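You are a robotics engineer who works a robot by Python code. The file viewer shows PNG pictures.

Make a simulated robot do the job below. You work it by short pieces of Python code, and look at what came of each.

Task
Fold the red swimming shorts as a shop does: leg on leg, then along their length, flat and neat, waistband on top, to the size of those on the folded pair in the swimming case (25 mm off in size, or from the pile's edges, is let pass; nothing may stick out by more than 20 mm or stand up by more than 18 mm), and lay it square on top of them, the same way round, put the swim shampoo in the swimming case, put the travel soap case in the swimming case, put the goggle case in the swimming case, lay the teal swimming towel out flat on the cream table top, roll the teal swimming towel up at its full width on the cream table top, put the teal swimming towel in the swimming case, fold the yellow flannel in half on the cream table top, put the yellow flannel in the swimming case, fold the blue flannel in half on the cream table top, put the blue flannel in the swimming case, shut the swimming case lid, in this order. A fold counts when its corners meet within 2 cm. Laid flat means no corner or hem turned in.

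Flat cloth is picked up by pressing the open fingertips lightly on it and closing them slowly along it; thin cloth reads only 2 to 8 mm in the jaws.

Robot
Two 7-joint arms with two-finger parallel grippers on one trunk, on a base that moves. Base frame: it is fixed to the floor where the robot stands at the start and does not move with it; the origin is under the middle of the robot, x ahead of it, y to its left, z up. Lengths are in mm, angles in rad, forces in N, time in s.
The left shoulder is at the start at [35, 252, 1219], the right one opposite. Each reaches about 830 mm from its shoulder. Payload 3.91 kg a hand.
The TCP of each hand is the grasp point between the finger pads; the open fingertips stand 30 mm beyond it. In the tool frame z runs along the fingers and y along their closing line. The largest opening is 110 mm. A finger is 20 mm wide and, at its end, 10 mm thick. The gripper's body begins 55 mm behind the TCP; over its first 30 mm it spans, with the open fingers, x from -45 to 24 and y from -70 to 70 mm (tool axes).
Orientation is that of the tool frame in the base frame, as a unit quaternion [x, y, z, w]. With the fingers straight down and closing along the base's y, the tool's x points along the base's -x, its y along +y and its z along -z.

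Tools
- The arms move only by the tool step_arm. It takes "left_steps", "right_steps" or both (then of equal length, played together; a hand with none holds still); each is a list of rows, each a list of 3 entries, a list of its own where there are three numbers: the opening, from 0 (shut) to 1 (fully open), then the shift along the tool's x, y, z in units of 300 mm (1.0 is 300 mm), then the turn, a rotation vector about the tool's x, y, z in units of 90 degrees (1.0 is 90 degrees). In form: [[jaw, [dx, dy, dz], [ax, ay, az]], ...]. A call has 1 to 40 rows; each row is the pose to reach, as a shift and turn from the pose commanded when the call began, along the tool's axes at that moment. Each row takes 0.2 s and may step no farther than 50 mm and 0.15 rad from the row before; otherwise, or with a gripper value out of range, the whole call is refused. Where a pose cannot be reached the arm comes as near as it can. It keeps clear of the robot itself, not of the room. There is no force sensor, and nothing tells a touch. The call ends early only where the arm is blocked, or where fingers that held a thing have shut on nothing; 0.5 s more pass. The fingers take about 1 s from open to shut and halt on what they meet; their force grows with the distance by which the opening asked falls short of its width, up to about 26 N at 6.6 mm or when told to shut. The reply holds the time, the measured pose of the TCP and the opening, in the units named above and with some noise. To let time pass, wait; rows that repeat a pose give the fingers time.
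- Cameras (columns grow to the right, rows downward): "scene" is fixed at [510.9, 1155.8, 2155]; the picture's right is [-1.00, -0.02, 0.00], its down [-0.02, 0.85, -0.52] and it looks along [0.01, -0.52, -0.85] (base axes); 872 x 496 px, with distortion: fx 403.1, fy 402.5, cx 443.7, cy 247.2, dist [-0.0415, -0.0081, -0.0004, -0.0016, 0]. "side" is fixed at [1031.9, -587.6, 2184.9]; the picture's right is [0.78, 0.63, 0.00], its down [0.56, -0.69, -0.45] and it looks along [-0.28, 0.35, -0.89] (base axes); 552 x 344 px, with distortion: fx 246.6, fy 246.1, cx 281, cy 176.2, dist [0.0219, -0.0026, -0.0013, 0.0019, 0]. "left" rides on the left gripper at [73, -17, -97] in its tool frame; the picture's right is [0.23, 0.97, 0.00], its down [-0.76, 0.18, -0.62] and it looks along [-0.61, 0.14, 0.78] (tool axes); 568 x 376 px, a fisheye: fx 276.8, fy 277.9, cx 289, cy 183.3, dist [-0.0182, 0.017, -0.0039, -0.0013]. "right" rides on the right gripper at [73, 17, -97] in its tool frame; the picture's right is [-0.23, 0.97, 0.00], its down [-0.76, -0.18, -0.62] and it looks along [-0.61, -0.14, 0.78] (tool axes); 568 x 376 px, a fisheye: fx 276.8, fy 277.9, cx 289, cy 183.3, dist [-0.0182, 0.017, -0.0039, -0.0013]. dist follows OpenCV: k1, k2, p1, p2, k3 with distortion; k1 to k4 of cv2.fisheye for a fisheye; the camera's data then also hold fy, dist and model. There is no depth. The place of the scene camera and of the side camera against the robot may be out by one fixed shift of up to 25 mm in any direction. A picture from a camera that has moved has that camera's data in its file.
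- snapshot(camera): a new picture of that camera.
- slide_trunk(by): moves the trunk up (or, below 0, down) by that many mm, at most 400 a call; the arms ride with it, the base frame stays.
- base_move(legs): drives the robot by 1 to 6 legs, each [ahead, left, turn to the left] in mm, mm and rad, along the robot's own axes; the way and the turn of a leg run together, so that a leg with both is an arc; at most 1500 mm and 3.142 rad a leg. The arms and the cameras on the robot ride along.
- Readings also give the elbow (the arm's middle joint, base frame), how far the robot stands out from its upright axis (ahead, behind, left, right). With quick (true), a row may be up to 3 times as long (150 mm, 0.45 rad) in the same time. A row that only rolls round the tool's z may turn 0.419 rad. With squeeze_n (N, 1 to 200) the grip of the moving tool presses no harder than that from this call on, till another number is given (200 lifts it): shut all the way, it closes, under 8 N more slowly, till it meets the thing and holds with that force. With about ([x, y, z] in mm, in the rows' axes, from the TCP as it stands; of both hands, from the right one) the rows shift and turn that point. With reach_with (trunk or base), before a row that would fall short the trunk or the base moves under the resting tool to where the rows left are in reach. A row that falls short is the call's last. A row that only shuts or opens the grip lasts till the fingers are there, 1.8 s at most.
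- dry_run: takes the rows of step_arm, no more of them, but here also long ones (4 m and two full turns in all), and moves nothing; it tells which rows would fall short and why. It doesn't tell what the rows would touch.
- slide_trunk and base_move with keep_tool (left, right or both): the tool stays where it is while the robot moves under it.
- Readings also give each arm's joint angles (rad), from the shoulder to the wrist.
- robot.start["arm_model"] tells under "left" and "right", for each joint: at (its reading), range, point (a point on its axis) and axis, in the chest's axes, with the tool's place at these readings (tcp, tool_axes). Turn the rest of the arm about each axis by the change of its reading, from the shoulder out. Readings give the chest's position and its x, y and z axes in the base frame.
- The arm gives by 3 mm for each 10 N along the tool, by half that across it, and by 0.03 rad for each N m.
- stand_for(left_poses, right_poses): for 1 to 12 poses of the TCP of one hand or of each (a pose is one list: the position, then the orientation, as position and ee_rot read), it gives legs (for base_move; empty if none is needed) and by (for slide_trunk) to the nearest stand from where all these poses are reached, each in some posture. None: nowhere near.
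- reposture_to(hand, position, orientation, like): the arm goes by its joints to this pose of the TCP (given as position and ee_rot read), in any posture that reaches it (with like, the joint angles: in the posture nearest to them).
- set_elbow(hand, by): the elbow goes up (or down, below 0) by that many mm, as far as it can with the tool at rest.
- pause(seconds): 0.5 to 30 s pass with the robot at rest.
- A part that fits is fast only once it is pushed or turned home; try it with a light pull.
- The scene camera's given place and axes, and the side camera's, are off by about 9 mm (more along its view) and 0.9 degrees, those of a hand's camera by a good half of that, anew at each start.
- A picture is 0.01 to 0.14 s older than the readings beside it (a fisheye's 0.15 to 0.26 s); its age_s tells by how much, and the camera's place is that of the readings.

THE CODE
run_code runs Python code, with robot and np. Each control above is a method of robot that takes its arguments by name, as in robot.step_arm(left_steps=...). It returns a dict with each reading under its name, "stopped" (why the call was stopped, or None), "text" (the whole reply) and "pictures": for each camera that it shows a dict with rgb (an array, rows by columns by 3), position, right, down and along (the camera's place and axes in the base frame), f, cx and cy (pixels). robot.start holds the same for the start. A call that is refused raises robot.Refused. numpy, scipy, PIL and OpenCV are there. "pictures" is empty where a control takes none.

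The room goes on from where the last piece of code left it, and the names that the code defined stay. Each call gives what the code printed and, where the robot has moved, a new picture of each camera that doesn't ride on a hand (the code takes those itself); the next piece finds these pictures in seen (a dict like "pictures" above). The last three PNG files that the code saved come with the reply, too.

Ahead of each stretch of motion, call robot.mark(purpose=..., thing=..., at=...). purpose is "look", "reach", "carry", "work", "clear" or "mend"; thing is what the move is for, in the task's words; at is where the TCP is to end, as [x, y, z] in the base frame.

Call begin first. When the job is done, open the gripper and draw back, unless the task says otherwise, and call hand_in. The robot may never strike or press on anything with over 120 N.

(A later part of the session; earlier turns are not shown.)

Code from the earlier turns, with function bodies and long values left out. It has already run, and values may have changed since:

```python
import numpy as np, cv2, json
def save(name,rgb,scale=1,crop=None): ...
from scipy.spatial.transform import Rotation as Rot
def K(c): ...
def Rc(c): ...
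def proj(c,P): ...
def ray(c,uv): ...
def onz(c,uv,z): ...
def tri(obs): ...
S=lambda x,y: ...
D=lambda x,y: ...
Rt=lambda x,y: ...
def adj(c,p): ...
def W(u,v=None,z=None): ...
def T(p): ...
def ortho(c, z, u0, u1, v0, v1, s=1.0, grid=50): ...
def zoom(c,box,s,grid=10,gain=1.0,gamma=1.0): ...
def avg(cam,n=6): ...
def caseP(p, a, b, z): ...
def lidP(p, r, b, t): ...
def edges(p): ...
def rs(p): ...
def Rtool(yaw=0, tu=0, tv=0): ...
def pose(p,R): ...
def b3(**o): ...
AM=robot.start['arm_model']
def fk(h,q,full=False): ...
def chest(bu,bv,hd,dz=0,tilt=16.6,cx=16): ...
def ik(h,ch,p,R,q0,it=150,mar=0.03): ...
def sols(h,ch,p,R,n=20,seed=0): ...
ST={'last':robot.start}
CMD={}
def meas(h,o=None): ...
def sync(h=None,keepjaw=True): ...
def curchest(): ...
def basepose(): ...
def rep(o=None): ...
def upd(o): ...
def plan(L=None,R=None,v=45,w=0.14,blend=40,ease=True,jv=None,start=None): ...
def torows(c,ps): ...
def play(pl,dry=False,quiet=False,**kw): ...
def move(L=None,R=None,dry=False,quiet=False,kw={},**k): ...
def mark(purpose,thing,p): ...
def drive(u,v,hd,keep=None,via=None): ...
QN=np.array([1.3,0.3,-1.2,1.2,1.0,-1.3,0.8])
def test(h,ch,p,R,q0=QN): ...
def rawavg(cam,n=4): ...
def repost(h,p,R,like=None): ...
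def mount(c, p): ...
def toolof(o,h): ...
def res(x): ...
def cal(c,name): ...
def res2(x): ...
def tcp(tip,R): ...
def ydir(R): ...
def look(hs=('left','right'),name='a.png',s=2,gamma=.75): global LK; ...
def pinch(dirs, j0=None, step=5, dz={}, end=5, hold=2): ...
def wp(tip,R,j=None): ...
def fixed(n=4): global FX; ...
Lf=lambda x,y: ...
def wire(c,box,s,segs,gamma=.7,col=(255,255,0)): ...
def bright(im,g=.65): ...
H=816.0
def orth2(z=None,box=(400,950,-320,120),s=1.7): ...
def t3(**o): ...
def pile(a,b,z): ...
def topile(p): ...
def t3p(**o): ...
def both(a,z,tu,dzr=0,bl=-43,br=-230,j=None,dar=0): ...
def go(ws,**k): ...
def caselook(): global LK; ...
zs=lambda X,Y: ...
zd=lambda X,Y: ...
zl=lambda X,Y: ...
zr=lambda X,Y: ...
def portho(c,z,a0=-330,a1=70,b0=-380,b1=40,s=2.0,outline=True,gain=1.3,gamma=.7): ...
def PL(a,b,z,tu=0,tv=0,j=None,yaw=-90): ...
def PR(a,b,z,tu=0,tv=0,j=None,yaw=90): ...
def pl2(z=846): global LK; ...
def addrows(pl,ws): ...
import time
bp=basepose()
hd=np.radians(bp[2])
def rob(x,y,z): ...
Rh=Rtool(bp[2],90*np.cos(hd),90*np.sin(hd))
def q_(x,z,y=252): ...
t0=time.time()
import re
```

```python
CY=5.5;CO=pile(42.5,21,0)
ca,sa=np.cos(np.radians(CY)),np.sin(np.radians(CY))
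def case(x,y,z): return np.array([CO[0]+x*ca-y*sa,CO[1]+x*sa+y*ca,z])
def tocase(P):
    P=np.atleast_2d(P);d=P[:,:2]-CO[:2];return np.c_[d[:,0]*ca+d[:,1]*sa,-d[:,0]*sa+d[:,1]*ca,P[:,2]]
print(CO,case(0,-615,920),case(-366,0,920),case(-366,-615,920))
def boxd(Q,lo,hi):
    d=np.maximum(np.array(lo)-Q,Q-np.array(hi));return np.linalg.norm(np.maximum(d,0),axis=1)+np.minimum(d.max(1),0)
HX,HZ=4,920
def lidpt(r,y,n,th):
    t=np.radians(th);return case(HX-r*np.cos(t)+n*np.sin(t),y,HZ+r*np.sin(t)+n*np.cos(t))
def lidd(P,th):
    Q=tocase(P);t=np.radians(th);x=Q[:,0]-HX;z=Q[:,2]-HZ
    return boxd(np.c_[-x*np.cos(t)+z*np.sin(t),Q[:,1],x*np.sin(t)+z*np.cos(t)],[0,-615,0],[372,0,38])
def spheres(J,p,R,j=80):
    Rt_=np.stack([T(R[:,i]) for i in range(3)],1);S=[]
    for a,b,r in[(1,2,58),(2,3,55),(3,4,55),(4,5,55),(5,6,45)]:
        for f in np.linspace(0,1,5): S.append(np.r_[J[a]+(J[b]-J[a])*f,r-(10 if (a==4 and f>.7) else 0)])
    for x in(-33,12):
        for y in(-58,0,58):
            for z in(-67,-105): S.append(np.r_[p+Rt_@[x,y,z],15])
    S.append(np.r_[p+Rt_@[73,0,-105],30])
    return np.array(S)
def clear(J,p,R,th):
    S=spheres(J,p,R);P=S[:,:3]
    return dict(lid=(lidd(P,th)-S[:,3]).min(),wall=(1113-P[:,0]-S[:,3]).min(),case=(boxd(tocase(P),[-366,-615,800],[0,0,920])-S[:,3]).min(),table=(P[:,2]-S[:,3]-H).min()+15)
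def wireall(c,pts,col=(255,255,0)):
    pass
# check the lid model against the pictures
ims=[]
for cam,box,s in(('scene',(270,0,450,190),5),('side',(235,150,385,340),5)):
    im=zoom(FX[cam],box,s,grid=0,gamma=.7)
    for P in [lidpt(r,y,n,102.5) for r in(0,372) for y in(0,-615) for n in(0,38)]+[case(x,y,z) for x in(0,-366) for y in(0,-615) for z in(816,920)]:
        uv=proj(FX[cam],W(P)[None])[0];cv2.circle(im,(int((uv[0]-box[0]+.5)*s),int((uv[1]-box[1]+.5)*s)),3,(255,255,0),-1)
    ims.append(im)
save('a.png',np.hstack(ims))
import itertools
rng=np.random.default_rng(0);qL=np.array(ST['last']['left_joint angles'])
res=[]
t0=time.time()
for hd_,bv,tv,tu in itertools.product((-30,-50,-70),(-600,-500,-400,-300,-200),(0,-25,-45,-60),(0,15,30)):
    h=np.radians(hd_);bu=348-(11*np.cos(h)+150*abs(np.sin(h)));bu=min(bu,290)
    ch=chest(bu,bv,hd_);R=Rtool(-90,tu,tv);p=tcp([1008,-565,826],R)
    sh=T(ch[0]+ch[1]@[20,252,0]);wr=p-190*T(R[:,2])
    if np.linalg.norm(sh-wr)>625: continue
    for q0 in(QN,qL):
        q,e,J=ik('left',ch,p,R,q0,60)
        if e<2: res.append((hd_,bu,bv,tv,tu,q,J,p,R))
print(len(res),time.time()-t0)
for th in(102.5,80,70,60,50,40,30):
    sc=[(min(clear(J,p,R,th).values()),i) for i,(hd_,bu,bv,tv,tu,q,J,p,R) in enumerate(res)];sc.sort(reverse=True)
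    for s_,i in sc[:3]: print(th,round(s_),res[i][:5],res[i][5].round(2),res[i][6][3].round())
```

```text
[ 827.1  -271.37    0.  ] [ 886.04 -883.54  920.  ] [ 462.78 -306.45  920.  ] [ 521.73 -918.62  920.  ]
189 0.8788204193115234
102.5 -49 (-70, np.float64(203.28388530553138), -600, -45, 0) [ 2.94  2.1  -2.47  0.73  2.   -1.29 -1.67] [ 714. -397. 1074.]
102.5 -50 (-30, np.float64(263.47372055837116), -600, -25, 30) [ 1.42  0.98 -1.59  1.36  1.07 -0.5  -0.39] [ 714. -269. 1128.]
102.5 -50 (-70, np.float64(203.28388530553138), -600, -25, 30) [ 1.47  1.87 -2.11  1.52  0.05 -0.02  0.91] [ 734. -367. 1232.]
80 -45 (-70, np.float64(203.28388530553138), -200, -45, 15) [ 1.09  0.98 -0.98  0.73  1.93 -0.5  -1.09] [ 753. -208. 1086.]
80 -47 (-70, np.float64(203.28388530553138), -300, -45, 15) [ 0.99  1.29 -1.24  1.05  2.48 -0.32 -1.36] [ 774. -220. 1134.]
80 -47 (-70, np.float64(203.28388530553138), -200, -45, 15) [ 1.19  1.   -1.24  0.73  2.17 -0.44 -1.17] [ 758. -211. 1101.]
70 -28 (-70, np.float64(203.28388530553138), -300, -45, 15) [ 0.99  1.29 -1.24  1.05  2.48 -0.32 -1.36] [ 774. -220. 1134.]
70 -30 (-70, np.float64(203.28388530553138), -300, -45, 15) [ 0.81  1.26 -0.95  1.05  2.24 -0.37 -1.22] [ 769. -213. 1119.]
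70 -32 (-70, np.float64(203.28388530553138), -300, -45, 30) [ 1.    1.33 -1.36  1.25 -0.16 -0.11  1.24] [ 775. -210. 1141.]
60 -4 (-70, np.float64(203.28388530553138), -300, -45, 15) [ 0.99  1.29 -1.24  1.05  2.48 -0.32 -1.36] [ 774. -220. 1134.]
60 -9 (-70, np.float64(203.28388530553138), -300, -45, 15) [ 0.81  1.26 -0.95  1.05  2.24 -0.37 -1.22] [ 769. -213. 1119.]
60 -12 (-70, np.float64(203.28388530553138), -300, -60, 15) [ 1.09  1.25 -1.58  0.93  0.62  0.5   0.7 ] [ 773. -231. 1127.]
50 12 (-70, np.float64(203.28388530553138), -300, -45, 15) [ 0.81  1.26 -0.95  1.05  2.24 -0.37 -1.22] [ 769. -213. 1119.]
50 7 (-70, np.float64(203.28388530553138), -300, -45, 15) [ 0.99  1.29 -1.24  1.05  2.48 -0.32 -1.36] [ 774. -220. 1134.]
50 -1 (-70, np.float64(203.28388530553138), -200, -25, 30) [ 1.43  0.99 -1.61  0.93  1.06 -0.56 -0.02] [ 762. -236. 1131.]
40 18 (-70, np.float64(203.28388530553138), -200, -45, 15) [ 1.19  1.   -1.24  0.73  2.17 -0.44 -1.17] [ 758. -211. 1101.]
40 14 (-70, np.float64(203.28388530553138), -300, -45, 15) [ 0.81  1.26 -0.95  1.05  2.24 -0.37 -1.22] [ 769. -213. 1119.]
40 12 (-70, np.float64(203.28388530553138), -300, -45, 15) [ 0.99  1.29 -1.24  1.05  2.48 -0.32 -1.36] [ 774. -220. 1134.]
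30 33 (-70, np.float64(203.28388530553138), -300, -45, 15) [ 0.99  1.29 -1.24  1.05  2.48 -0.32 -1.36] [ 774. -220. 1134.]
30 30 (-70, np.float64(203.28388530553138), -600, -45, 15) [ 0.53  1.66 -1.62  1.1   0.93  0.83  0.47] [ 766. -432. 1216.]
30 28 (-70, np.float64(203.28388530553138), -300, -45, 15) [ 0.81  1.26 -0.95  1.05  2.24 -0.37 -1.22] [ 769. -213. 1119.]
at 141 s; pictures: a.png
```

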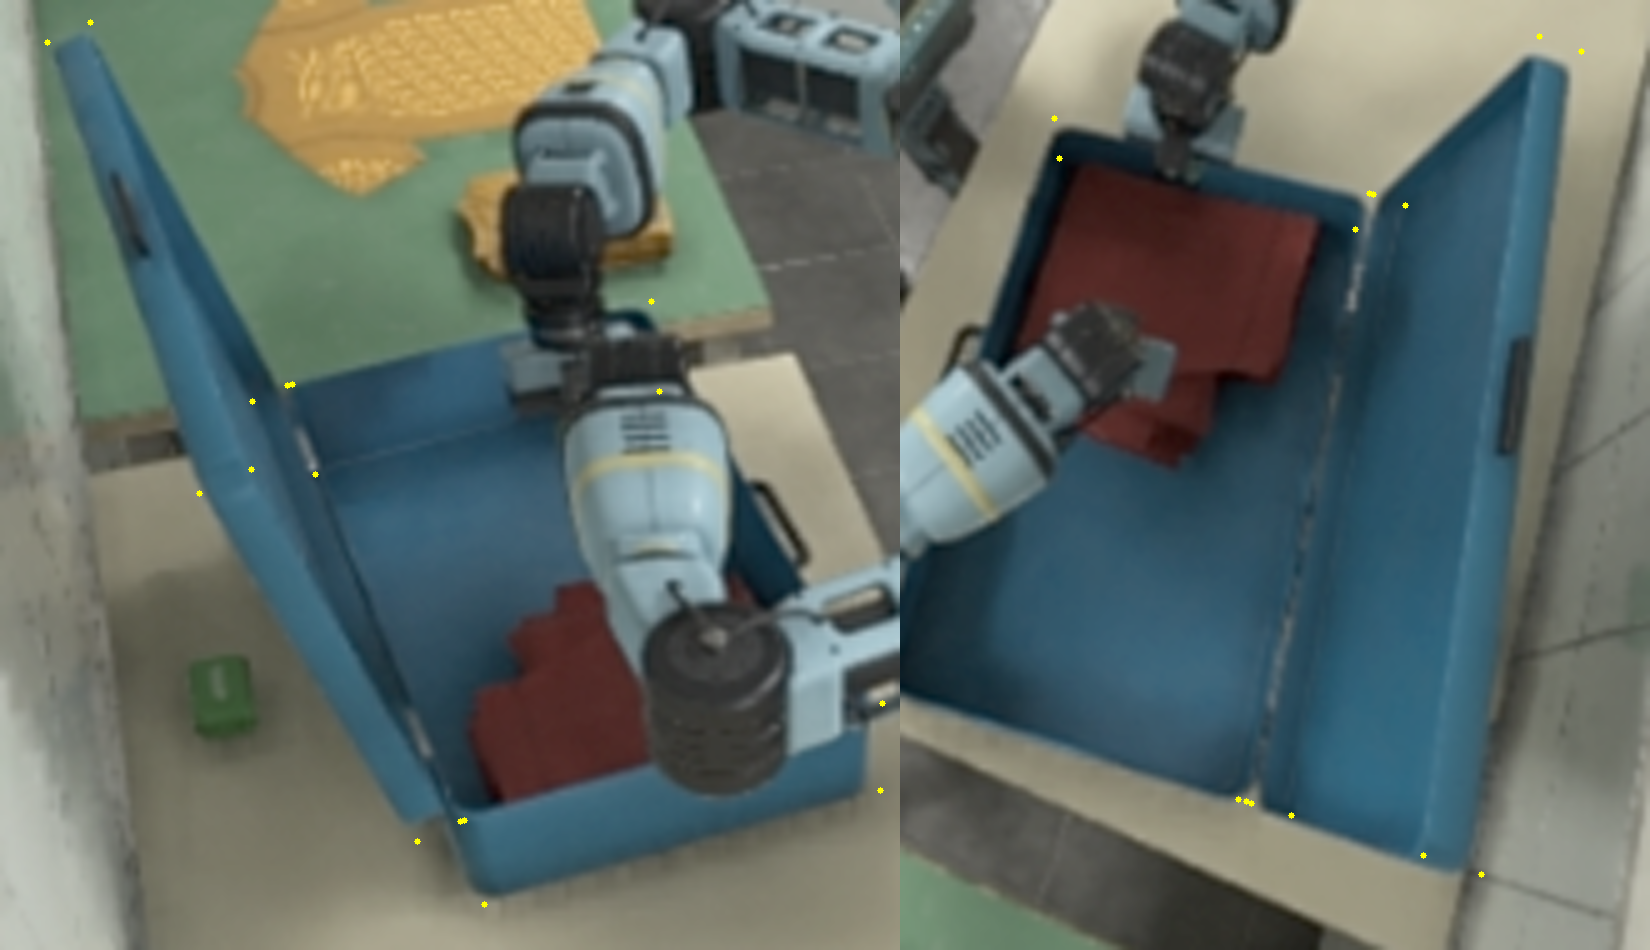

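```python
def swivel(h,ch,p,R,q0,n=14,step=.12):
    # walk along the null space both ways
    out=[];q,e,J=ik(h,ch,p,R,q0)
    if e>2: return out
    rg=np.array(AM[h]['range']);pc=ch[1].T@(W(p)-ch[0]);Rc_=ch[1].T@R
    for sg in(1,-1):
        qq=q.copy();prev=None;arr=[]
        for i in range(n):
            P,Rq,Jp,AX=fk(h,qq,True);Jm=np.vstack([np.cross(AX,P-Jp).T/300,AX.T]);nv=np.linalg.svd(Jm)[2][-1]
            if prev is None: nv=nv*np.sign(nv[2])*sg
            elif nv@prev<0: nv=-nv
            prev=nv;qq=qq+nv*step
            for k in range(4):
                P,Rq,Jp,AX=fk(h,qq,True);Jm=np.vstack([np.cross(AX,P-Jp).T/300,AX.T])
                qq=qq+np.linalg.pinv(Jm)@np.r_[(pc-P)/300,Rot.from_matrix(Rc_@Rq.T).as_rotvec()]
            if (qq<rg[:,0]+.03).any() or (qq>rg[:,1]-.03).any(): break
            arr.append((qq.copy(),T(fk(h,qq,True)[2]@ch[1].T+ch[0])))
        out=out+arr if sg<0 else arr[::-1]+[(q,J)]
    return out
qR=np.array(ST['last']['right_joint angles'])
for hd_,bu,bv in((10,290,-380),(20,280,-350),(30,270,-330),(20,280,-450),(20,280,-250)):
  for tu in(15,25):
    ch=chest(bu,bv,hd_);R=Rtool(180,tu,0);p=tcp([1008,-567,824],R)
    sw=swivel('right',ch,p,R,qR,step=.25,n=8)
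    print(hd_,bv,tu,'reach',np.linalg.norm(sw[0][1][5]-sw[0][1][1]).round() if sw else None)
    for q,J in sw[::2]: print('    ',J[3].round(),q.round(1),[round(clear(J,p,R,th)['lid']) for th in(20,25,30,40)],round(clear(J,p,R,25)['case']))
```

```text
10 -380 15 reach 613.0
     [ 648. -624. 1035.] [ 1.2  0.2 -0.2  0.8  0.2 -1.4 -2.9] [-58, -73, -72, -56] 41
     [ 655. -654. 1051.] [ 1.2  0.3 -0.6  0.8  0.5 -1.4 -2.8] [-43, -64, -70, -67] 55
     [ 665. -676. 1074.] [ 1.3  0.4 -0.9  0.8  0.8 -1.3 -2.7] [-18, -39, -66, -72] 68
     [ 675. -688. 1103.] [ 1.5  0.4 -1.3  0.8  1.1 -1.2 -2.6] [12, -18, -51, -70] 69
     [ 684. -689. 1133.] [ 1.6  0.5 -1.7  0.8  1.4 -1.  -2.5] [35, 3, -29, -73] 69
     [ 693. -680. 1162.] [ 1.7  0.4 -2.   0.8  1.7 -0.9 -2.5] [48, 24, -8, -49] 69
     [ 699. -662. 1186.] [ 1.8  0.4 -2.4  0.8  2.  -0.8 -2.6] [48, 42, 10, -29] 69
10 -380 25 reach 583.0
     [ 619. -650.  999.] [ 1.   0.2 -0.3  1.1  0.2 -1.3 -2.8] [-69, -64, -74, -56] 13
     [ 632. -689. 1024.] [ 1.1  0.4 -0.6  1.1  0.5 -1.3 -2.6] [-72, -72, -62, -68] 33
     [ 646. -715. 1058.] [ 1.3  0.5 -1.   1.1  0.7 -1.2 -2.5] [-40, -63, -71, -61] 46
     [ 662. -727. 1098.] [ 1.4  0.6 -1.4  1.1  1.  -1.  -2.4] [1, -25, -52, -74] 46
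     [ 676. -725. 1138.] [ 1.6  0.6 -1.7  1.1  1.2 -0.9 -2.3] [22, 3, -27, -72] 46
     [ 688. -710. 1176.] [ 1.8  0.5 -2.1  1.1  1.4 -0.7 -2.2] [22, 20, 0, -44] 46
     [ 697. -682. 1209.] [ 1.9  0.4 -2.5  1.1  1.7 -0.6 -2.2] [22, 20, 18, -17] 46
20 -350 15 reach 581.0
     [ 652. -641. 1011.] [ 1.   0.5 -0.2  1.1  0.4 -1.5 -2.9] [-74, -73, -70, -63] 26
     [ 662. -676. 1039.] [ 1.1  0.6 -0.5  1.1  0.7 -1.4 -2.7] [-52, -72, -74, -67] 49
     [ 674. -698. 1074.] [ 1.2  0.8 -0.9  1.1  0.9 -1.3 -2.6] [-15, -36, -62, -70] 69
     [ 686. -707. 1111.] [ 1.4  0.8 -1.3  1.1  1.2 -1.1 -2.5] [23, -6, -37, -66] 69
     [ 698. -706. 1146.] [ 1.6  0.8 -1.7  1.1  1.4 -1.  -2.5] [48, 20, -12, -54] 69
     [ 709. -694. 1180.] [ 1.8  0.8 -2.   1.1  1.6 -0.9 -2.4] [48, 37, 12, -44] 69
     [ 719. -672. 1211.] [ 1.9  0.7 -2.4  1.1  1.9 -0.7 -2.5] [48, 45, 26, -27] 69
20 -350 25 reach 552.0
     [ 626. -672.  993.] [ 0.9  0.6 -0.3  1.3  0.4 -1.3 -2.7] [-70, -63, -73, -55] 12
     [ 641. -709. 1031.] [ 1.   0.7 -0.6  1.3  0.7 -1.2 -2.5] [-67, -72, -72, -73] 41
     [ 657. -729. 1073.] [ 1.1  0.8 -1.   1.3  0.8 -1.1 -2.4] [-23, -46, -69, -72] 46
     [ 673. -735. 1113.] [ 1.4  0.9 -1.4  1.3  1.  -1.  -2.3] [19, -8, -40, -73] 46
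     [ 687. -731. 1151.] [ 1.6  0.9 -1.7  1.3  1.1 -0.8 -2.2] [22, 19, -13, -58] 46
     [ 701. -715. 1189.] [ 1.8  0.9 -2.1  1.3  1.3 -0.7 -2.1] [22, 20, 14, -36] 46
     [ 714. -687. 1225.] [ 2.   0.7 -2.5  1.3  1.5 -0.5 -2.1] [22, 20, 18, -17] 46
30 -330 15 reach 557.0
     [ 660. -669. 1024.] [ 0.8  0.8 -0.2  1.2  0.7 -1.4 -2.7] [-67, -74, -72, -58] 39
     [ 672. -696. 1065.] [ 0.9  1.  -0.5  1.2  0.9 -1.3 -2.6] [-25, -46, -67, -73] 66
     [ 685. -708. 1103.] [ 1.   1.1 -0.9  1.2  1.1 -1.2 -2.5] [15, -6, -36, -73] 69
     [ 696. -710. 1135.] [ 1.3  1.1 -1.3  1.2  1.3 -1.  -2.5] [46, 14, -14, -64] 69
     [ 706. -705. 1164.] [ 1.5  1.1 -1.7  1.2  1.4 -0.9 -2.4] [48, 30, 1, -57] 69
     [ 717. -694. 1192.] [ 1.8  1.1 -2.1  1.2  1.5 -0.8 -2.4] [48, 45, 16, -38] 69
     [ 728. -674. 1221.] [ 2.   1.  -2.4  1.2  1.7 -0.7 -2.4] [48, 45, 31, -16] 69
30 -330 25 reach 527.0
     [ 639. -705. 1029.] [ 0.6  0.9 -0.2  1.4  0.7 -1.2 -2.6] [-70, -71, -71, -74] 40
     [ 656. -727. 1076.] [ 0.8  1.1 -0.6  1.4  0.9 -1.1 -2.4] [-21, -43, -67, -71] 46
     [ 671. -733. 1114.] [ 1.   1.2 -1.   1.4  1.  -1.  -2.3] [19, -4, -35, -73] 46
     [ 683. -731. 1143.] [ 1.3  1.2 -1.4  1.4  1.1 -0.9 -2.2] [22, 18, -14, -62] 46
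     [ 694. -725. 1169.] [ 1.5  1.2 -1.8  1.4  1.1 -0.8 -2.2] [22, 20, 5, -48] 46
     [ 705. -713. 1196.] [ 1.8  1.2 -2.1  1.4  1.2 -0.7 -2.1] [22, 20, 18, -37] 46
     [ 719. -691. 1227.] [ 2.1  1.1 -2.5  1.4  1.3 -0.5 -2. ] [22, 20, 18, -14] 46
20 -450 15 reach 591.0
     [ 663. -675. 1013.] [ 1.1  0.3 -0.3  1.   0.3 -1.5 -2.7] [-72, -73, -73, -60] 27
     [ 677. -709. 1036.] [ 1.1  0.4 -0.6  1.   0.6 -1.4 -2.6] [-50, -70, -72, -70] 46
     [ 692. -732. 1068.] [ 1.3  0.6 -1.   1.   0.8 -1.3 -2.5] [-16, -36, -62, -74] 67
     [ 706. -742. 1104.] [ 1.4  0.6 -1.3  1.   1.1 -1.2 -2.4] [22, -6, -37, -68] 69
     [ 718. -740. 1141.] [ 1.6  0.6 -1.7  1.   1.3 -1.  -2.3] [46, 17, -11, -61] 69
     [ 727. -727. 1176.] [ 1.8  0.6 -2.1  1.   1.6 -0.9 -2.3] [48, 35, 9, -50] 69
     [ 732. -703. 1206.] [ 1.9  0.5 -2.4  1.   1.9 -0.7 -2.3] [48, 45, 24, -29] 69
20 -450 25 reach 562.0
     [ 640. -703.  989.] [ 1.   0.4 -0.3  1.2  0.3 -1.4 -2.6] [-68, -64, -73, -55] 7
     [ 660. -741. 1020.] [ 1.1  0.5 -0.7  1.2  0.5 -1.3 -2.4] [-72, -72, -70, -72] 32
     [ 680. -763. 1060.] [ 1.2  0.6 -1.   1.2  0.7 -1.2 -2.3] [-29, -49, -71, -70] 46
     [ 697. -771. 1103.] [ 1.4  0.7 -1.4  1.2  0.9 -1.1 -2.2] [17, -10, -41, -69] 46
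     [ 712. -766. 1145.] [ 1.6  0.7 -1.8  1.2  1.1 -0.9 -2. ] [22, 20, -11, -55] 46
     [ 724. -747. 1186.] [ 1.8  0.6 -2.1  1.2  1.3 -0.8 -2. ] [22, 20, 15, -43] 46
     [ 731. -714. 1223.] [ 2.   0.5 -2.5  1.2  1.5 -0.6 -1.9] [22, 20, 18, -18] 46
20 -250 15 reach 588.0
     [ 645. -609. 1037.] [ 1.   0.7 -0.3  1.   0.7 -1.4 -2.9] [-57, -71, -72, -59] 47
     [ 652. -635. 1070.] [ 1.1  0.8 -0.7  1.   0.9 -1.3 -2.8] [-25, -48, -70, -69] 67
     [ 661. -648. 1103.] [ 1.2  0.9 -1.1  1.   1.2 -1.1 -2.7] [9, -15, -46, -74] 69
     [ 671. -651. 1135.] [ 1.4  1.  -1.4  1.   1.4 -1.  -2.7] [39, 8, -25, -72] 69
     [ 681. -645. 1164.] [ 1.6  1.  -1.8  1.   1.6 -0.9 -2.7] [48, 29, -3, -47] 69
     [ 693. -632. 1192.] [ 1.8  0.9 -2.2  1.   1.8 -0.8 -2.7] [48, 44, 18, -36] 69
20 -250 25 reach 559.0
     [ 613. -627. 1012.] [ 0.8  0.7 -0.2  1.2  0.6 -1.3 -2.9] [-73, -65, -68, -58] 25
     [ 622. -660. 1052.] [ 0.9  0.9 -0.6  1.2  0.8 -1.1 -2.7] [-53, -71, -71, -70] 46
     [ 634. -675. 1091.] [ 1.1  1.  -0.9  1.2  1.  -1.  -2.6] [-13, -37, -63, -71] 46
     [ 646. -679. 1125.] [ 1.3  1.1 -1.3  1.2  1.1 -0.9 -2.5] [22, -5, -35, -70] 46
     [ 659. -676. 1157.] [ 1.5  1.1 -1.7  1.2  1.3 -0.8 -2.4] [22, 18, -13, -66] 46
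     [ 672. -664. 1187.] [ 1.8  1.  -2.1  1.2  1.4 -0.6 -2.4] [22, 20, 9, -38] 46
     [ 688. -643. 1218.] [ 2.   0.9 -2.5  1.2  1.6 -0.5 -2.4] [22, 20, 18, -19] 46
at 141 s; pictures: none, as the robot has not moved
```

```python
SH=np.array([956,476,H+15.]);SHY=28.7
def Rax(yaw,tilt,dirdeg):
    d=np.radians(dirdeg);return Rtool(yaw,tilt*np.cos(d),tilt*np.sin(d))
Rsh=Rax(SHY,20,SHY)
print(test('right',chest(275,450,20),tcp([956,476,824],Rsh),Rsh,qR))
mark('reach','swim shampoo',tcp([956,476,824],Rsh))
drive(275,450,20,via=[(250,40,6)])
```

```text
right e=0 q=[ 1.53  0.49 -1.59  1.14  1.17 -1.    0.61] elb=[ 713.  203. 1119.] reach=572
t 148.9 stopped: None base [280.  454.3  20. ] chest z 1223.1
  left [ 607.8  637.1 1039.7] err [0. 0. 0.] rot 0.0 jaw 13.1 q [ 1.82  0.45 -1.49  2.04  1.57 -1.65  0.22] elb [ 481.  916. 1206.]
  right [ 716.3  459.  1012.3] err [0. 0. 0.] rot 0.0 jaw 12.0 q [ 1.78  0.83 -1.54  2.03  1.66 -1.29 -0.59] elb [ 709.  100. 1197.]
at 149 s; pictures: scene, side
```

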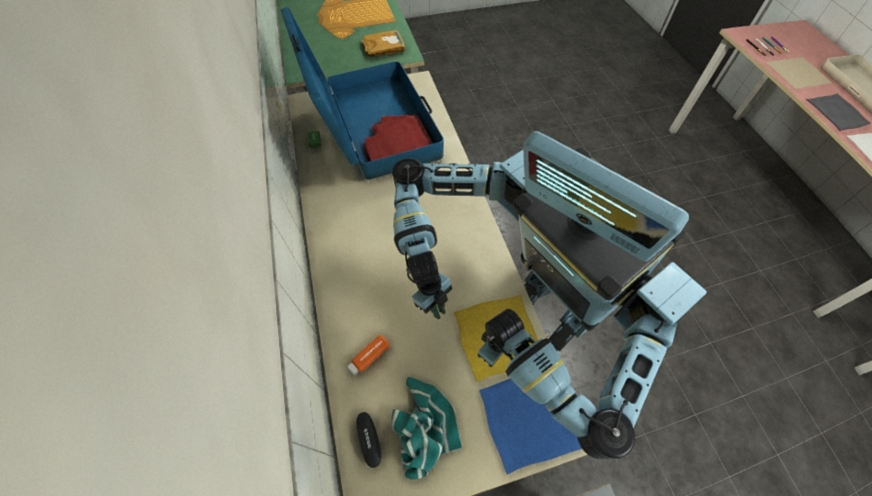

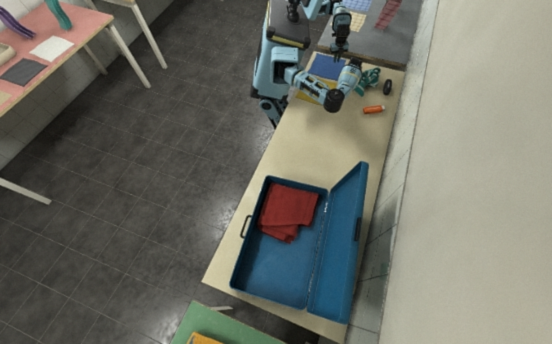

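```python
def back(tip,R,d): return np.array(tip,float)-d*T(R[:,2])
tipS=np.array([956,476,824.])
pl=plan(None,[wp(back(tipS,Rsh,75),Rsh,78)],v=45)
if 'every row' in play(pl,dry=True)['text']: play(pl)
LK={'right':avg('right',3)};fixed(6)
save('a.png',zoom(LK['right'],(0,0,568,376),2,grid=50))
save('b.png',np.hstack([ortho(LK['right'],H+28,850,1080,380,580,3,25),ortho(FX['scene'],H+28,850,1080,380,580,3,25)]))
save('c.png',np.hstack([portho(FX['scene'],845),portho(FX['side'],845)]))
print(T(LK['right']['position']))
```

```text
DRY 13 rows: every row is in reach
t 152.6 stopped: None base [280.1 454.4  20. ] chest z 1223.6
  left [ 608.   637.  1039.6] err [ 0.2 -0.1 -0.1] rot 0.1 jaw 13.1 q [ 1.82  0.45 -1.49  2.04  1.56 -1.65  0.22] elb [ 480.  917. 1207.]
  right [924.7 458.5 923.7] err [ 0.2 -0.3  1. ] rot 0.1 jaw 79.0 q [ 1.64  0.63 -1.57  1.43  1.18 -1.15  0.73] elb [ 721.  160. 1155.]
[826.61 420.55 987.5 ]
at 153 s; pictures: scene, side, a.png, b.png, c.png
```

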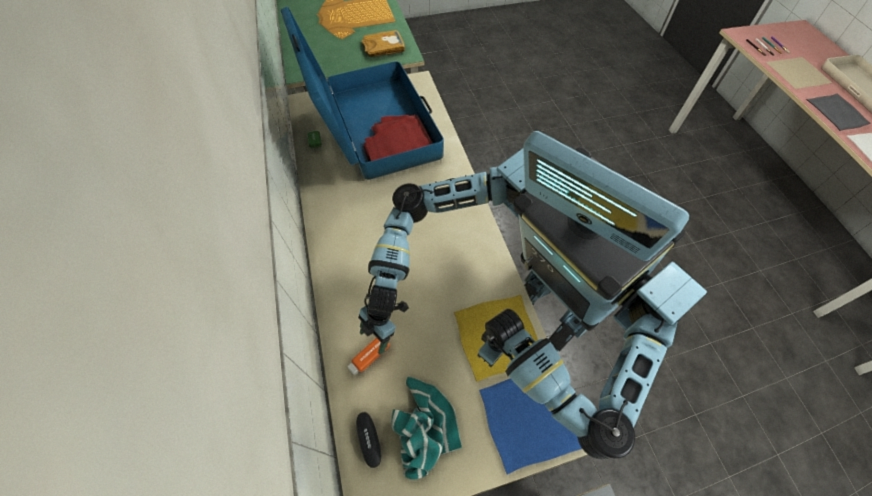

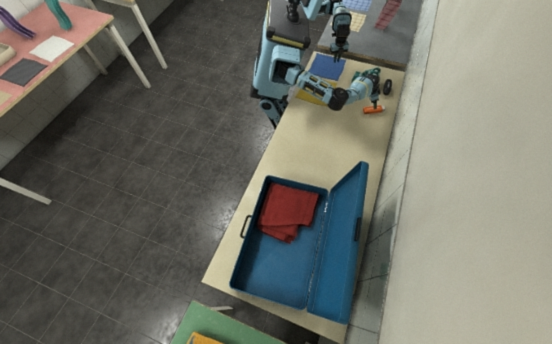

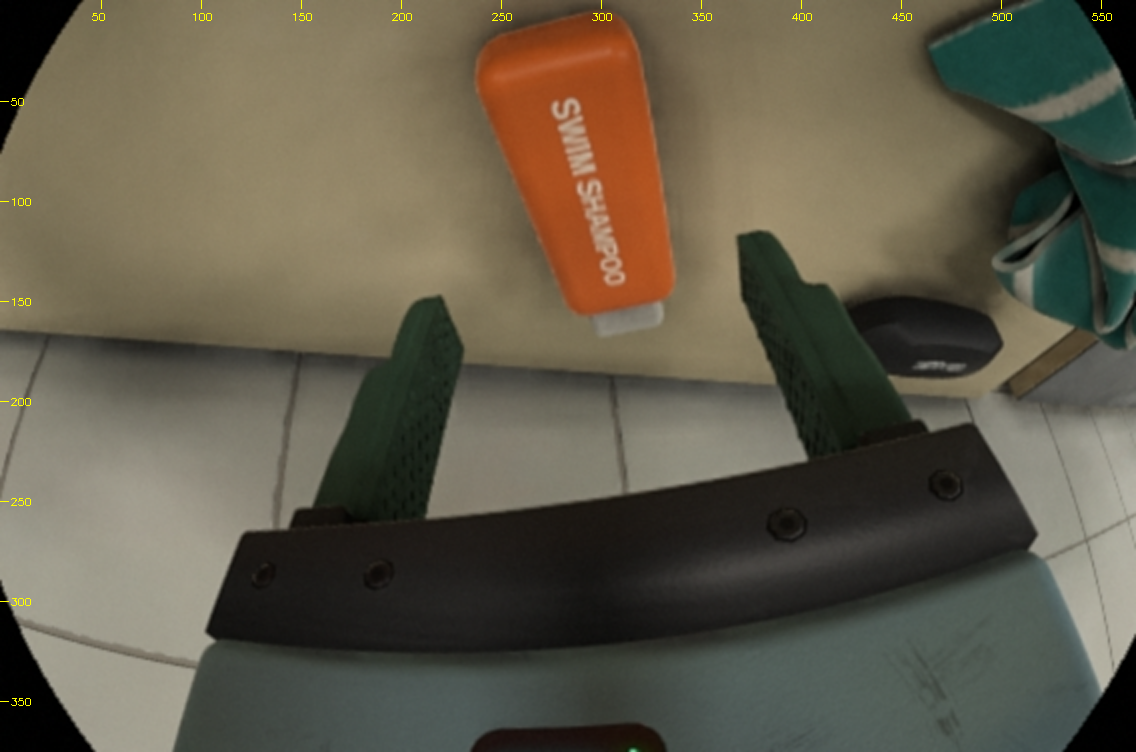

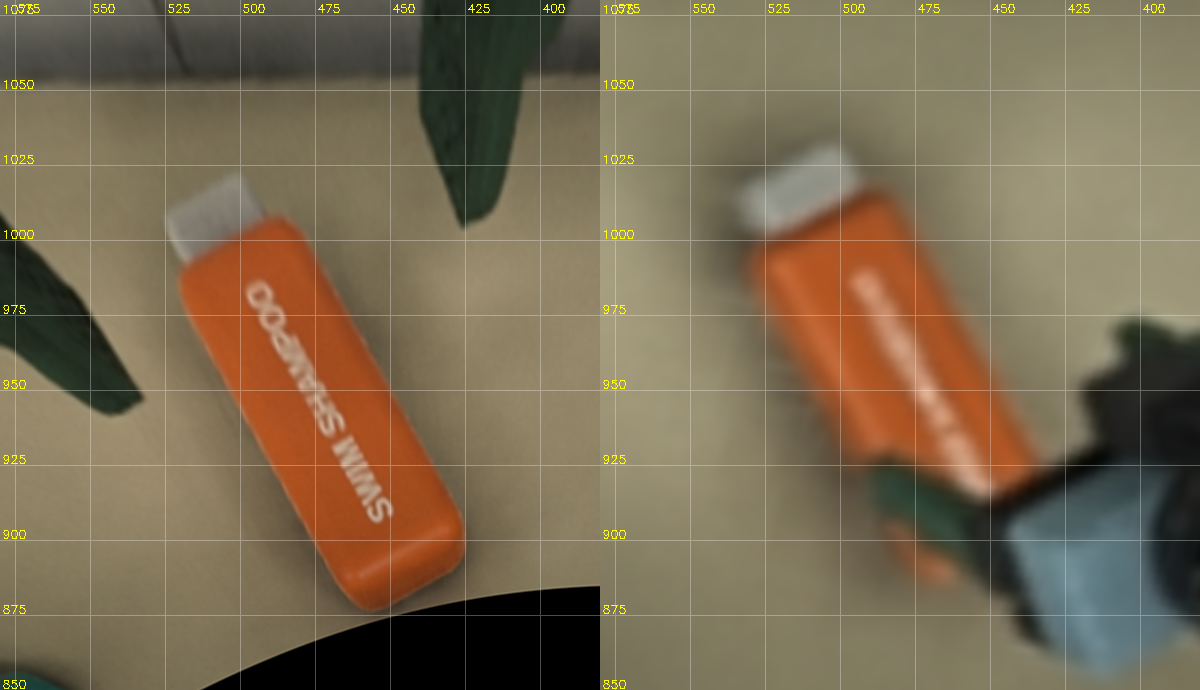

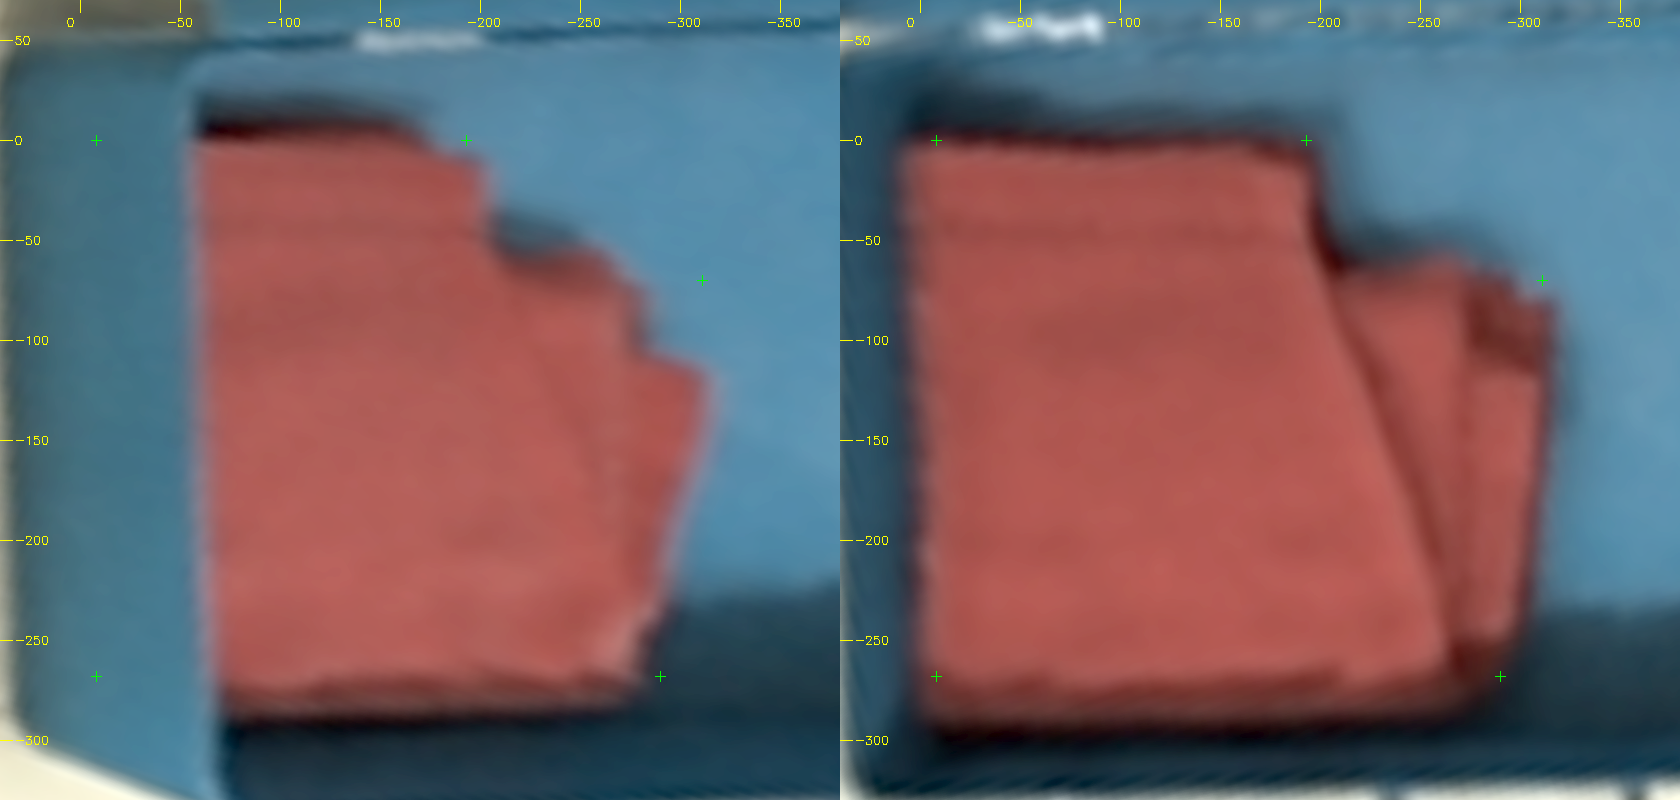

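```python
tipS=np.array([950,475,824.])
mark('reach','swim shampoo',tcp(tipS,Rsh))
move(None,[wp(tipS,Rsh,68)],v=28)
p,R,j=CMD['right'];play({'right':[(p,R,0)]})
LK={'right':avg('right',2)};save('a.png',zoom(LK['right'],(0,0,568,376),2,grid=50))
```

```text
t 153.8 stopped: None base [280.1 454.4  20. ] chest z 1223.2
  left [ 608.   637.  1039.8] err [ 0.2 -0.1  0.1] rot 0.0 jaw 13.1 q [ 1.82  0.45 -1.49  2.04  1.57 -1.65  0.22] elb [ 481.  917. 1207.]
  right [941.3 470.5 853.5] err [0.3 0.4 1.3] rot 0.3 jaw 69.0 q [ 1.54  0.52 -1.6   1.21  1.16 -1.01  0.66] elb [ 718.  194. 1121.]
t 154.9 stopped: None base [280.1 454.4  20. ] chest z 1223.1
  left [ 608.   637.  1039.6] err [ 0.2 -0.1 -0.1] rot 0.1 jaw 13.1 q [ 1.82  0.45 -1.49  2.04  1.57 -1.65  0.22] elb [ 481.  916. 1206.]
  right [941.3 469.3 854.1] err [ 0.3 -0.8  1.9] rot 0.2 jaw 49.8 q [ 1.54  0.52 -1.6   1.21  1.16 -1.01  0.66] elb [ 718.  194. 1121.]
at 155 s; pictures: scene, side, a.png
```

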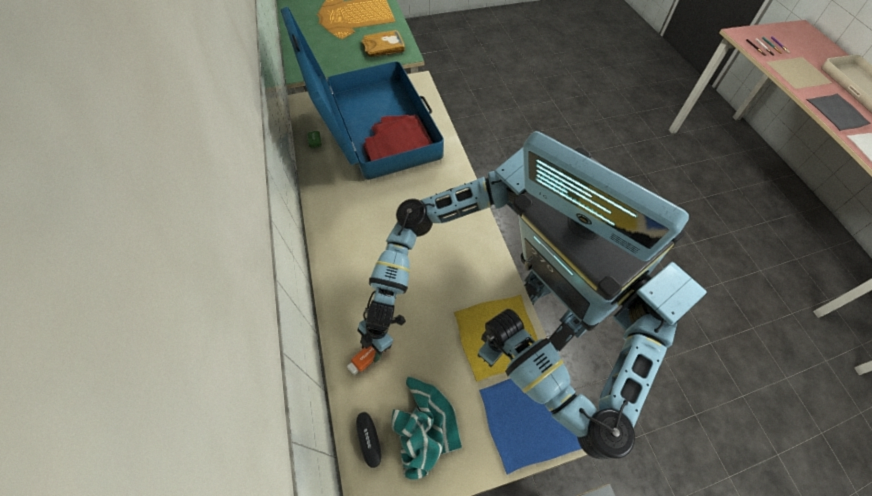

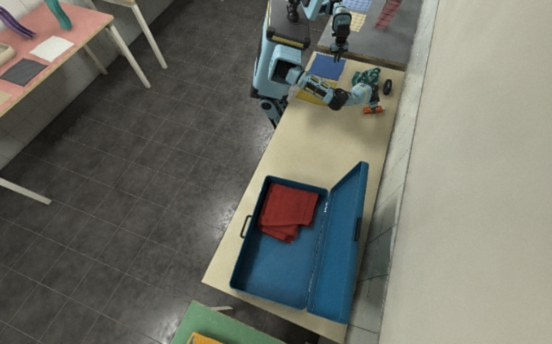

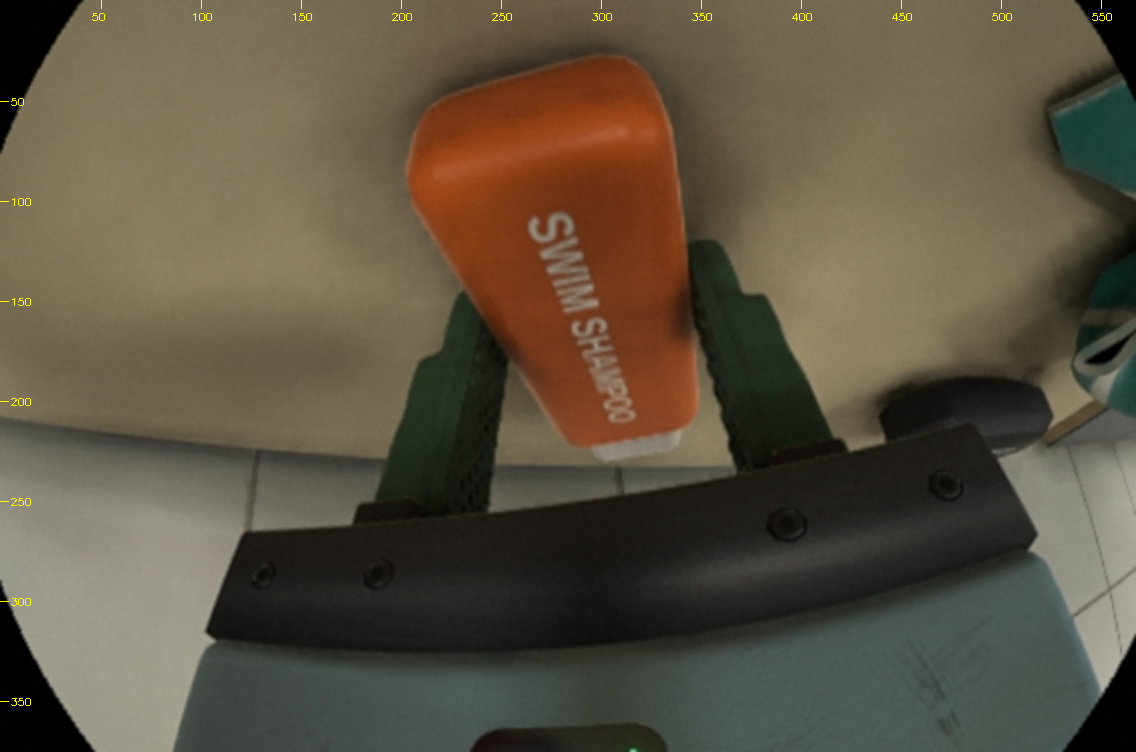

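```python
S1=(278,-365,20)
Rpl=Rax(90+CY,20,90+CY);tipP=case(-200,-436,829)
print(test('right',chest(*S1),tcp(tipP,Rpl),Rpl,qR))
mark('carry','swim shampoo',tcp(tipP,Rpl))
b=basepose();off=np.array([b[0]-S1[0],b[1]-S1[1],0])
pl=plan(None,[wp(tipS+[-8,-4,70],Rsh,0),wp(tipP+off+[0,40,160],Rpl,0)],v=[35,48],blend=60)
if 'every row' in play(pl,dry=True)['text']: play(pl)
LK={'right':avg('right',2)};save('a.png',zoom(LK['right'],(0,0,568,376),2,grid=50))
if ST['last']['right_opening']>45: drive(*S1)
LK={'right':avg('right',3)};save('b.png',zoom(LK['right'],(0,0,568,376),2,grid=50))
```

```text
right e=0 q=[ 1.42  1.79 -1.83  2.01  1.77 -0.77 -1.33] elb=[ 469. -916. 1231.] reach=395
DRY 13 rows: every row is in reach
t 158.0 stopped: None base [280.1 454.4  20. ] chest z 1222.4
  left [ 608.1  637.2 1039.6] err [ 0.3  0.1 -0.1] rot 0.1 jaw 13.1 q [ 1.82  0.45 -1.48  2.04  1.57 -1.65  0.22] elb [ 481.  918. 1206.]
  right [ 672.8  124.3 1018. ] err [-0.1 -0.3  0.8] rot 0.2 jaw 49.8 q [ 1.72  1.96 -1.54  2.27  1.85 -1.27 -1.06] elb [ 421. -107. 1232.]
t 165.2 stopped: None base [ 275.8 -364.    19.8] chest z 1222.4
  left [ 604.4 -180.  1039.6] err [0. 0. 0.] rot 0.0 jaw 13.1 q [ 1.82  0.45 -1.48  2.04  1.57 -1.65  0.22] elb [ 479.  100. 1206.]
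  right [ 665.7 -693.1 1018. ] err [0. 0. 0.] rot 0.0 jaw 49.8 q [ 1.72  1.96 -1.54  2.27  1.85 -1.27 -1.06] elb [ 412. -922. 1232.]
at 165 s; pictures: scene, side, a.png, b.png
```

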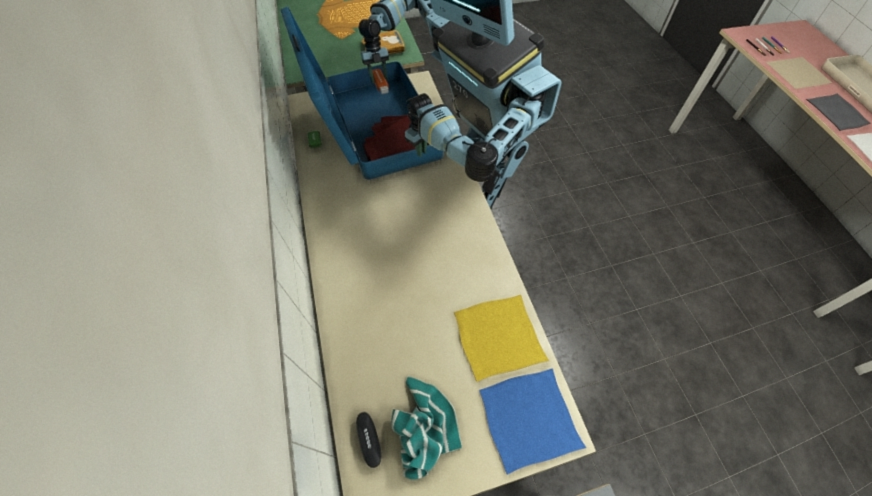

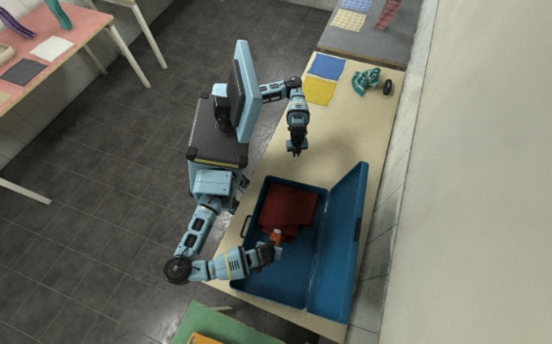

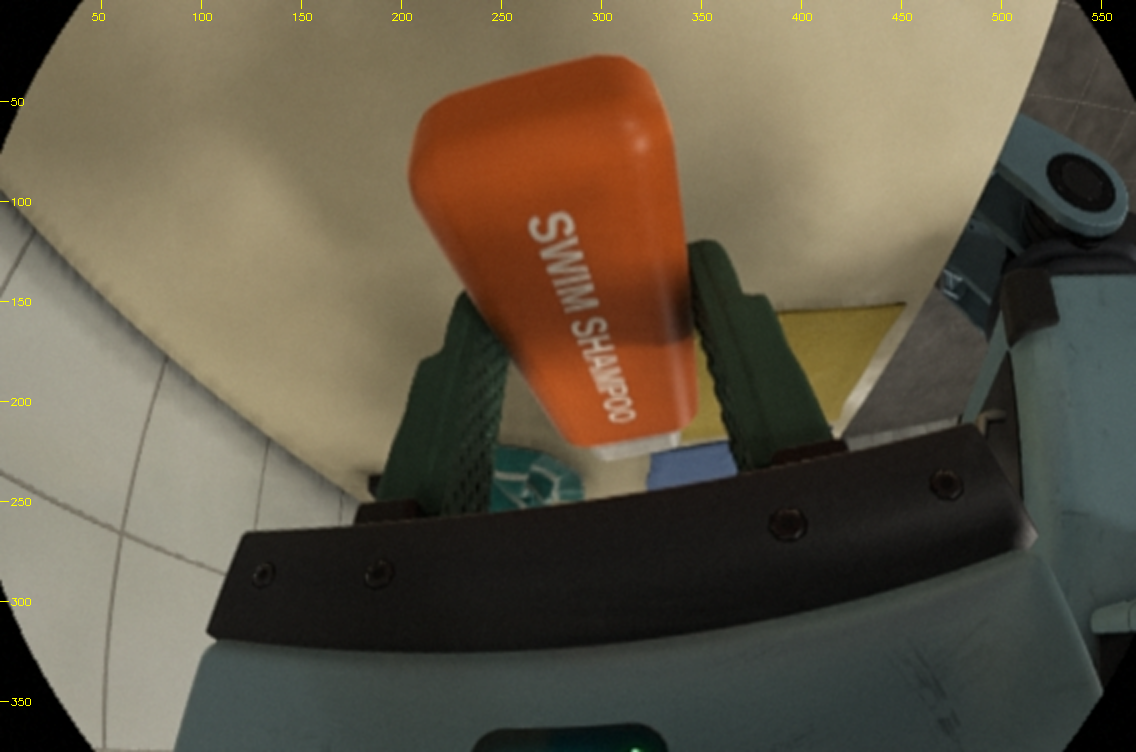

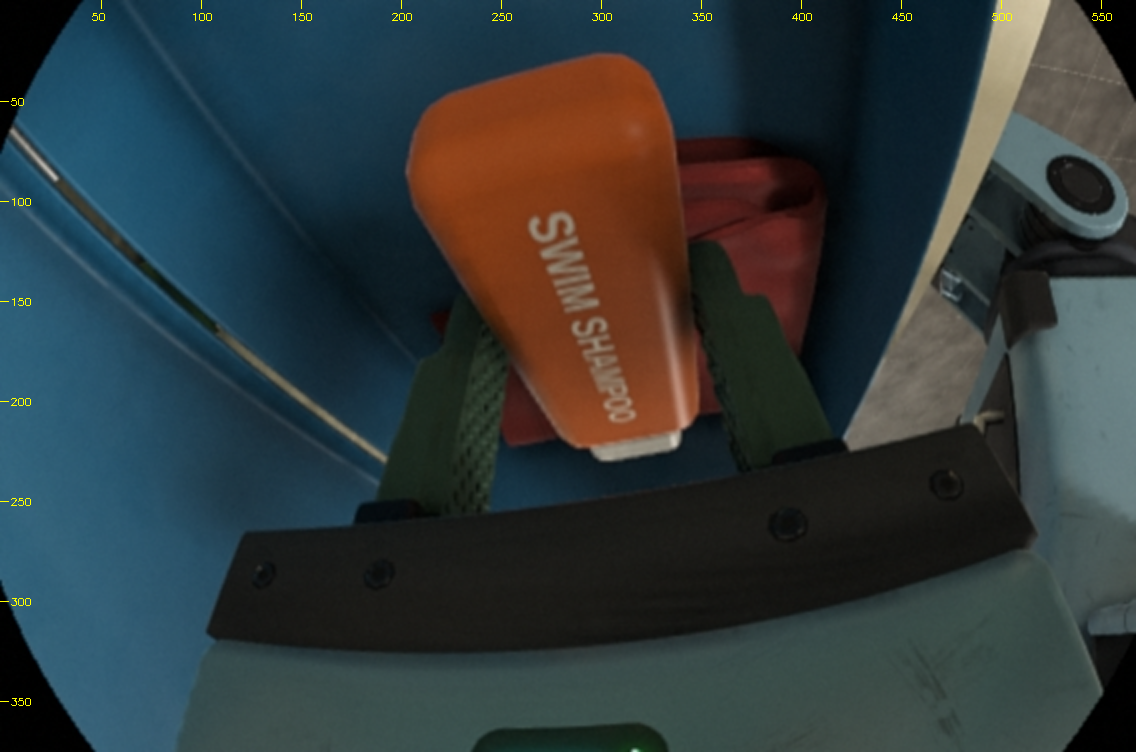

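```python
def lidaxes(th):
    o=lidpt(0,0,0,th);return lidpt(1,0,0,th)-o,lidpt(0,1,0,th)-o,lidpt(0,0,1,th)-o
def fork(th,r=300,diag=25,out=0,sx=-1,dn=0,roll=0):
    er,ey,en=lidaxes(th);d=np.radians(diag)
    z=-ey*np.cos(d)+en*np.sin(d);x=sx*er;y=np.cross(z,x)
    R=np.stack([W(x),W(y),W(z)],1)@Rot.from_euler('z',roll,degrees=True).as_matrix()
    return lidpt(r,0,18+dn,th)-z*out,R
ch=curchest();qL=np.array(ST['last']['left_joint angles'])
for sx in(-1,1):
    q=qL
    for th,dg,out in((102.5,25,80),(102.5,25,0),(90,25,0),(70,20,0),(50,15,0),(30,10,0),(18,8,0)):
        p,R=fork(th,diag=dg,out=out,sx=sx);q,e,J=ik('left',ch,p,R,q)
        print(sx,th,round(e),q.round(2),'elb',J[3].round(),'wr',J[5].round(),'reach',np.linalg.norm(J[5]-J[1]).round(),'tcp',p.round())
```

```text
-1 102.5 0 [ 1.51  0.24 -0.83  1.2   1.97 -0.85 -0.69] elb [ 501.   45. 1121.] wr [ 779.  -30. 1234.] reach 562.0 tcp [ 873. -194. 1216.]
-1 102.5 0 [ 1.57  0.02 -0.84  0.96  1.94 -0.82 -0.77] elb [ 534.  -20. 1137.] wr [ 819.  -99. 1226.] reach 595.0 tcp [ 913. -263. 1209.]
-1 90 0 [ 1.44  0.18 -0.86  1.4   1.82 -0.65 -0.73] elb [ 502.   25. 1096.] wr [ 752. -106. 1220.] reach 529.0 tcp [ 849. -269. 1220.]
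-1 70 0 [ 1.21  0.31 -0.81  1.8   1.79 -0.59 -0.99] elb [ 450.   52. 1036.] wr [ 668. -107. 1186.] reach 445.0 tcp [ 746. -279. 1208.]
-1 50 0 [ 0.94  0.38 -0.75  2.05  1.84 -0.65 -1.47] elb [385.  53. 976.] wr [ 598. -109. 1130.] reach 384.0 tcp [ 653. -288. 1161.]
-1 30 0 [ 0.65  0.41 -0.71  2.14  1.9  -0.8  -2.06] elb [308.  38. 932.] wr [ 547. -110. 1057.] reach 360.0 tcp [ 581. -295. 1086.]
-1 18 0 [ 0.49  0.41 -0.69  2.11  1.92 -0.91 -2.44] elb [263.  22. 914.] wr [ 526. -111. 1005.] reach 369.0 tcp [ 553. -298. 1030.]
1 102.5 0 [ 2.04  0.36 -1.83  1.2   0.25  0.59 -1.46] elb [ 492.   79. 1265.] wr [ 779.  -30. 1234.] reach 562.0 tcp [ 873. -194. 1216.]
1 102.5 0 [ 2.    0.13 -1.81  0.96  0.23  0.58 -1.43] elb [ 531.   11. 1252.] wr [ 819.  -99. 1226.] reach 595.0 tcp [ 913. -263. 1209.]
1 90 0 [ 1.92  0.34 -1.64  1.4   0.18  0.33 -1.7 ] elb [ 500.   72. 1231.] wr [ 753. -106. 1220.] reach 529.0 tcp [ 849. -269. 1220.]
1 70 0 [ 1.68  0.52 -1.43  1.8   0.02  0.23 -2.04] elb [ 458.  118. 1165.] wr [ 668. -107. 1186.] reach 445.0 tcp [ 746. -279. 1208.]
1 50 0 [ 1.41  0.63 -1.32  2.05 -0.22  0.26 -2.33] elb [ 411.  134. 1096.] wr [ 598. -109. 1130.] reach 384.0 tcp [ 653. -288. 1161.]
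1 30 0 [ 1.12  0.68 -1.26  2.14 -0.5   0.4  -2.64] elb [ 357.  131. 1034.] wr [ 547. -110. 1057.] reach 361.0 tcp [ 581. -295. 1086.]
1 18 0 [ 0.91  0.68 -1.2   2.11 -0.66  0.52 -2.86] elb [319. 117. 996.] wr [ 526. -111. 1005.] reach 369.0 tcp [ 553. -298. 1030.]
at 165 s; pictures: none, as the robot has not moved
```

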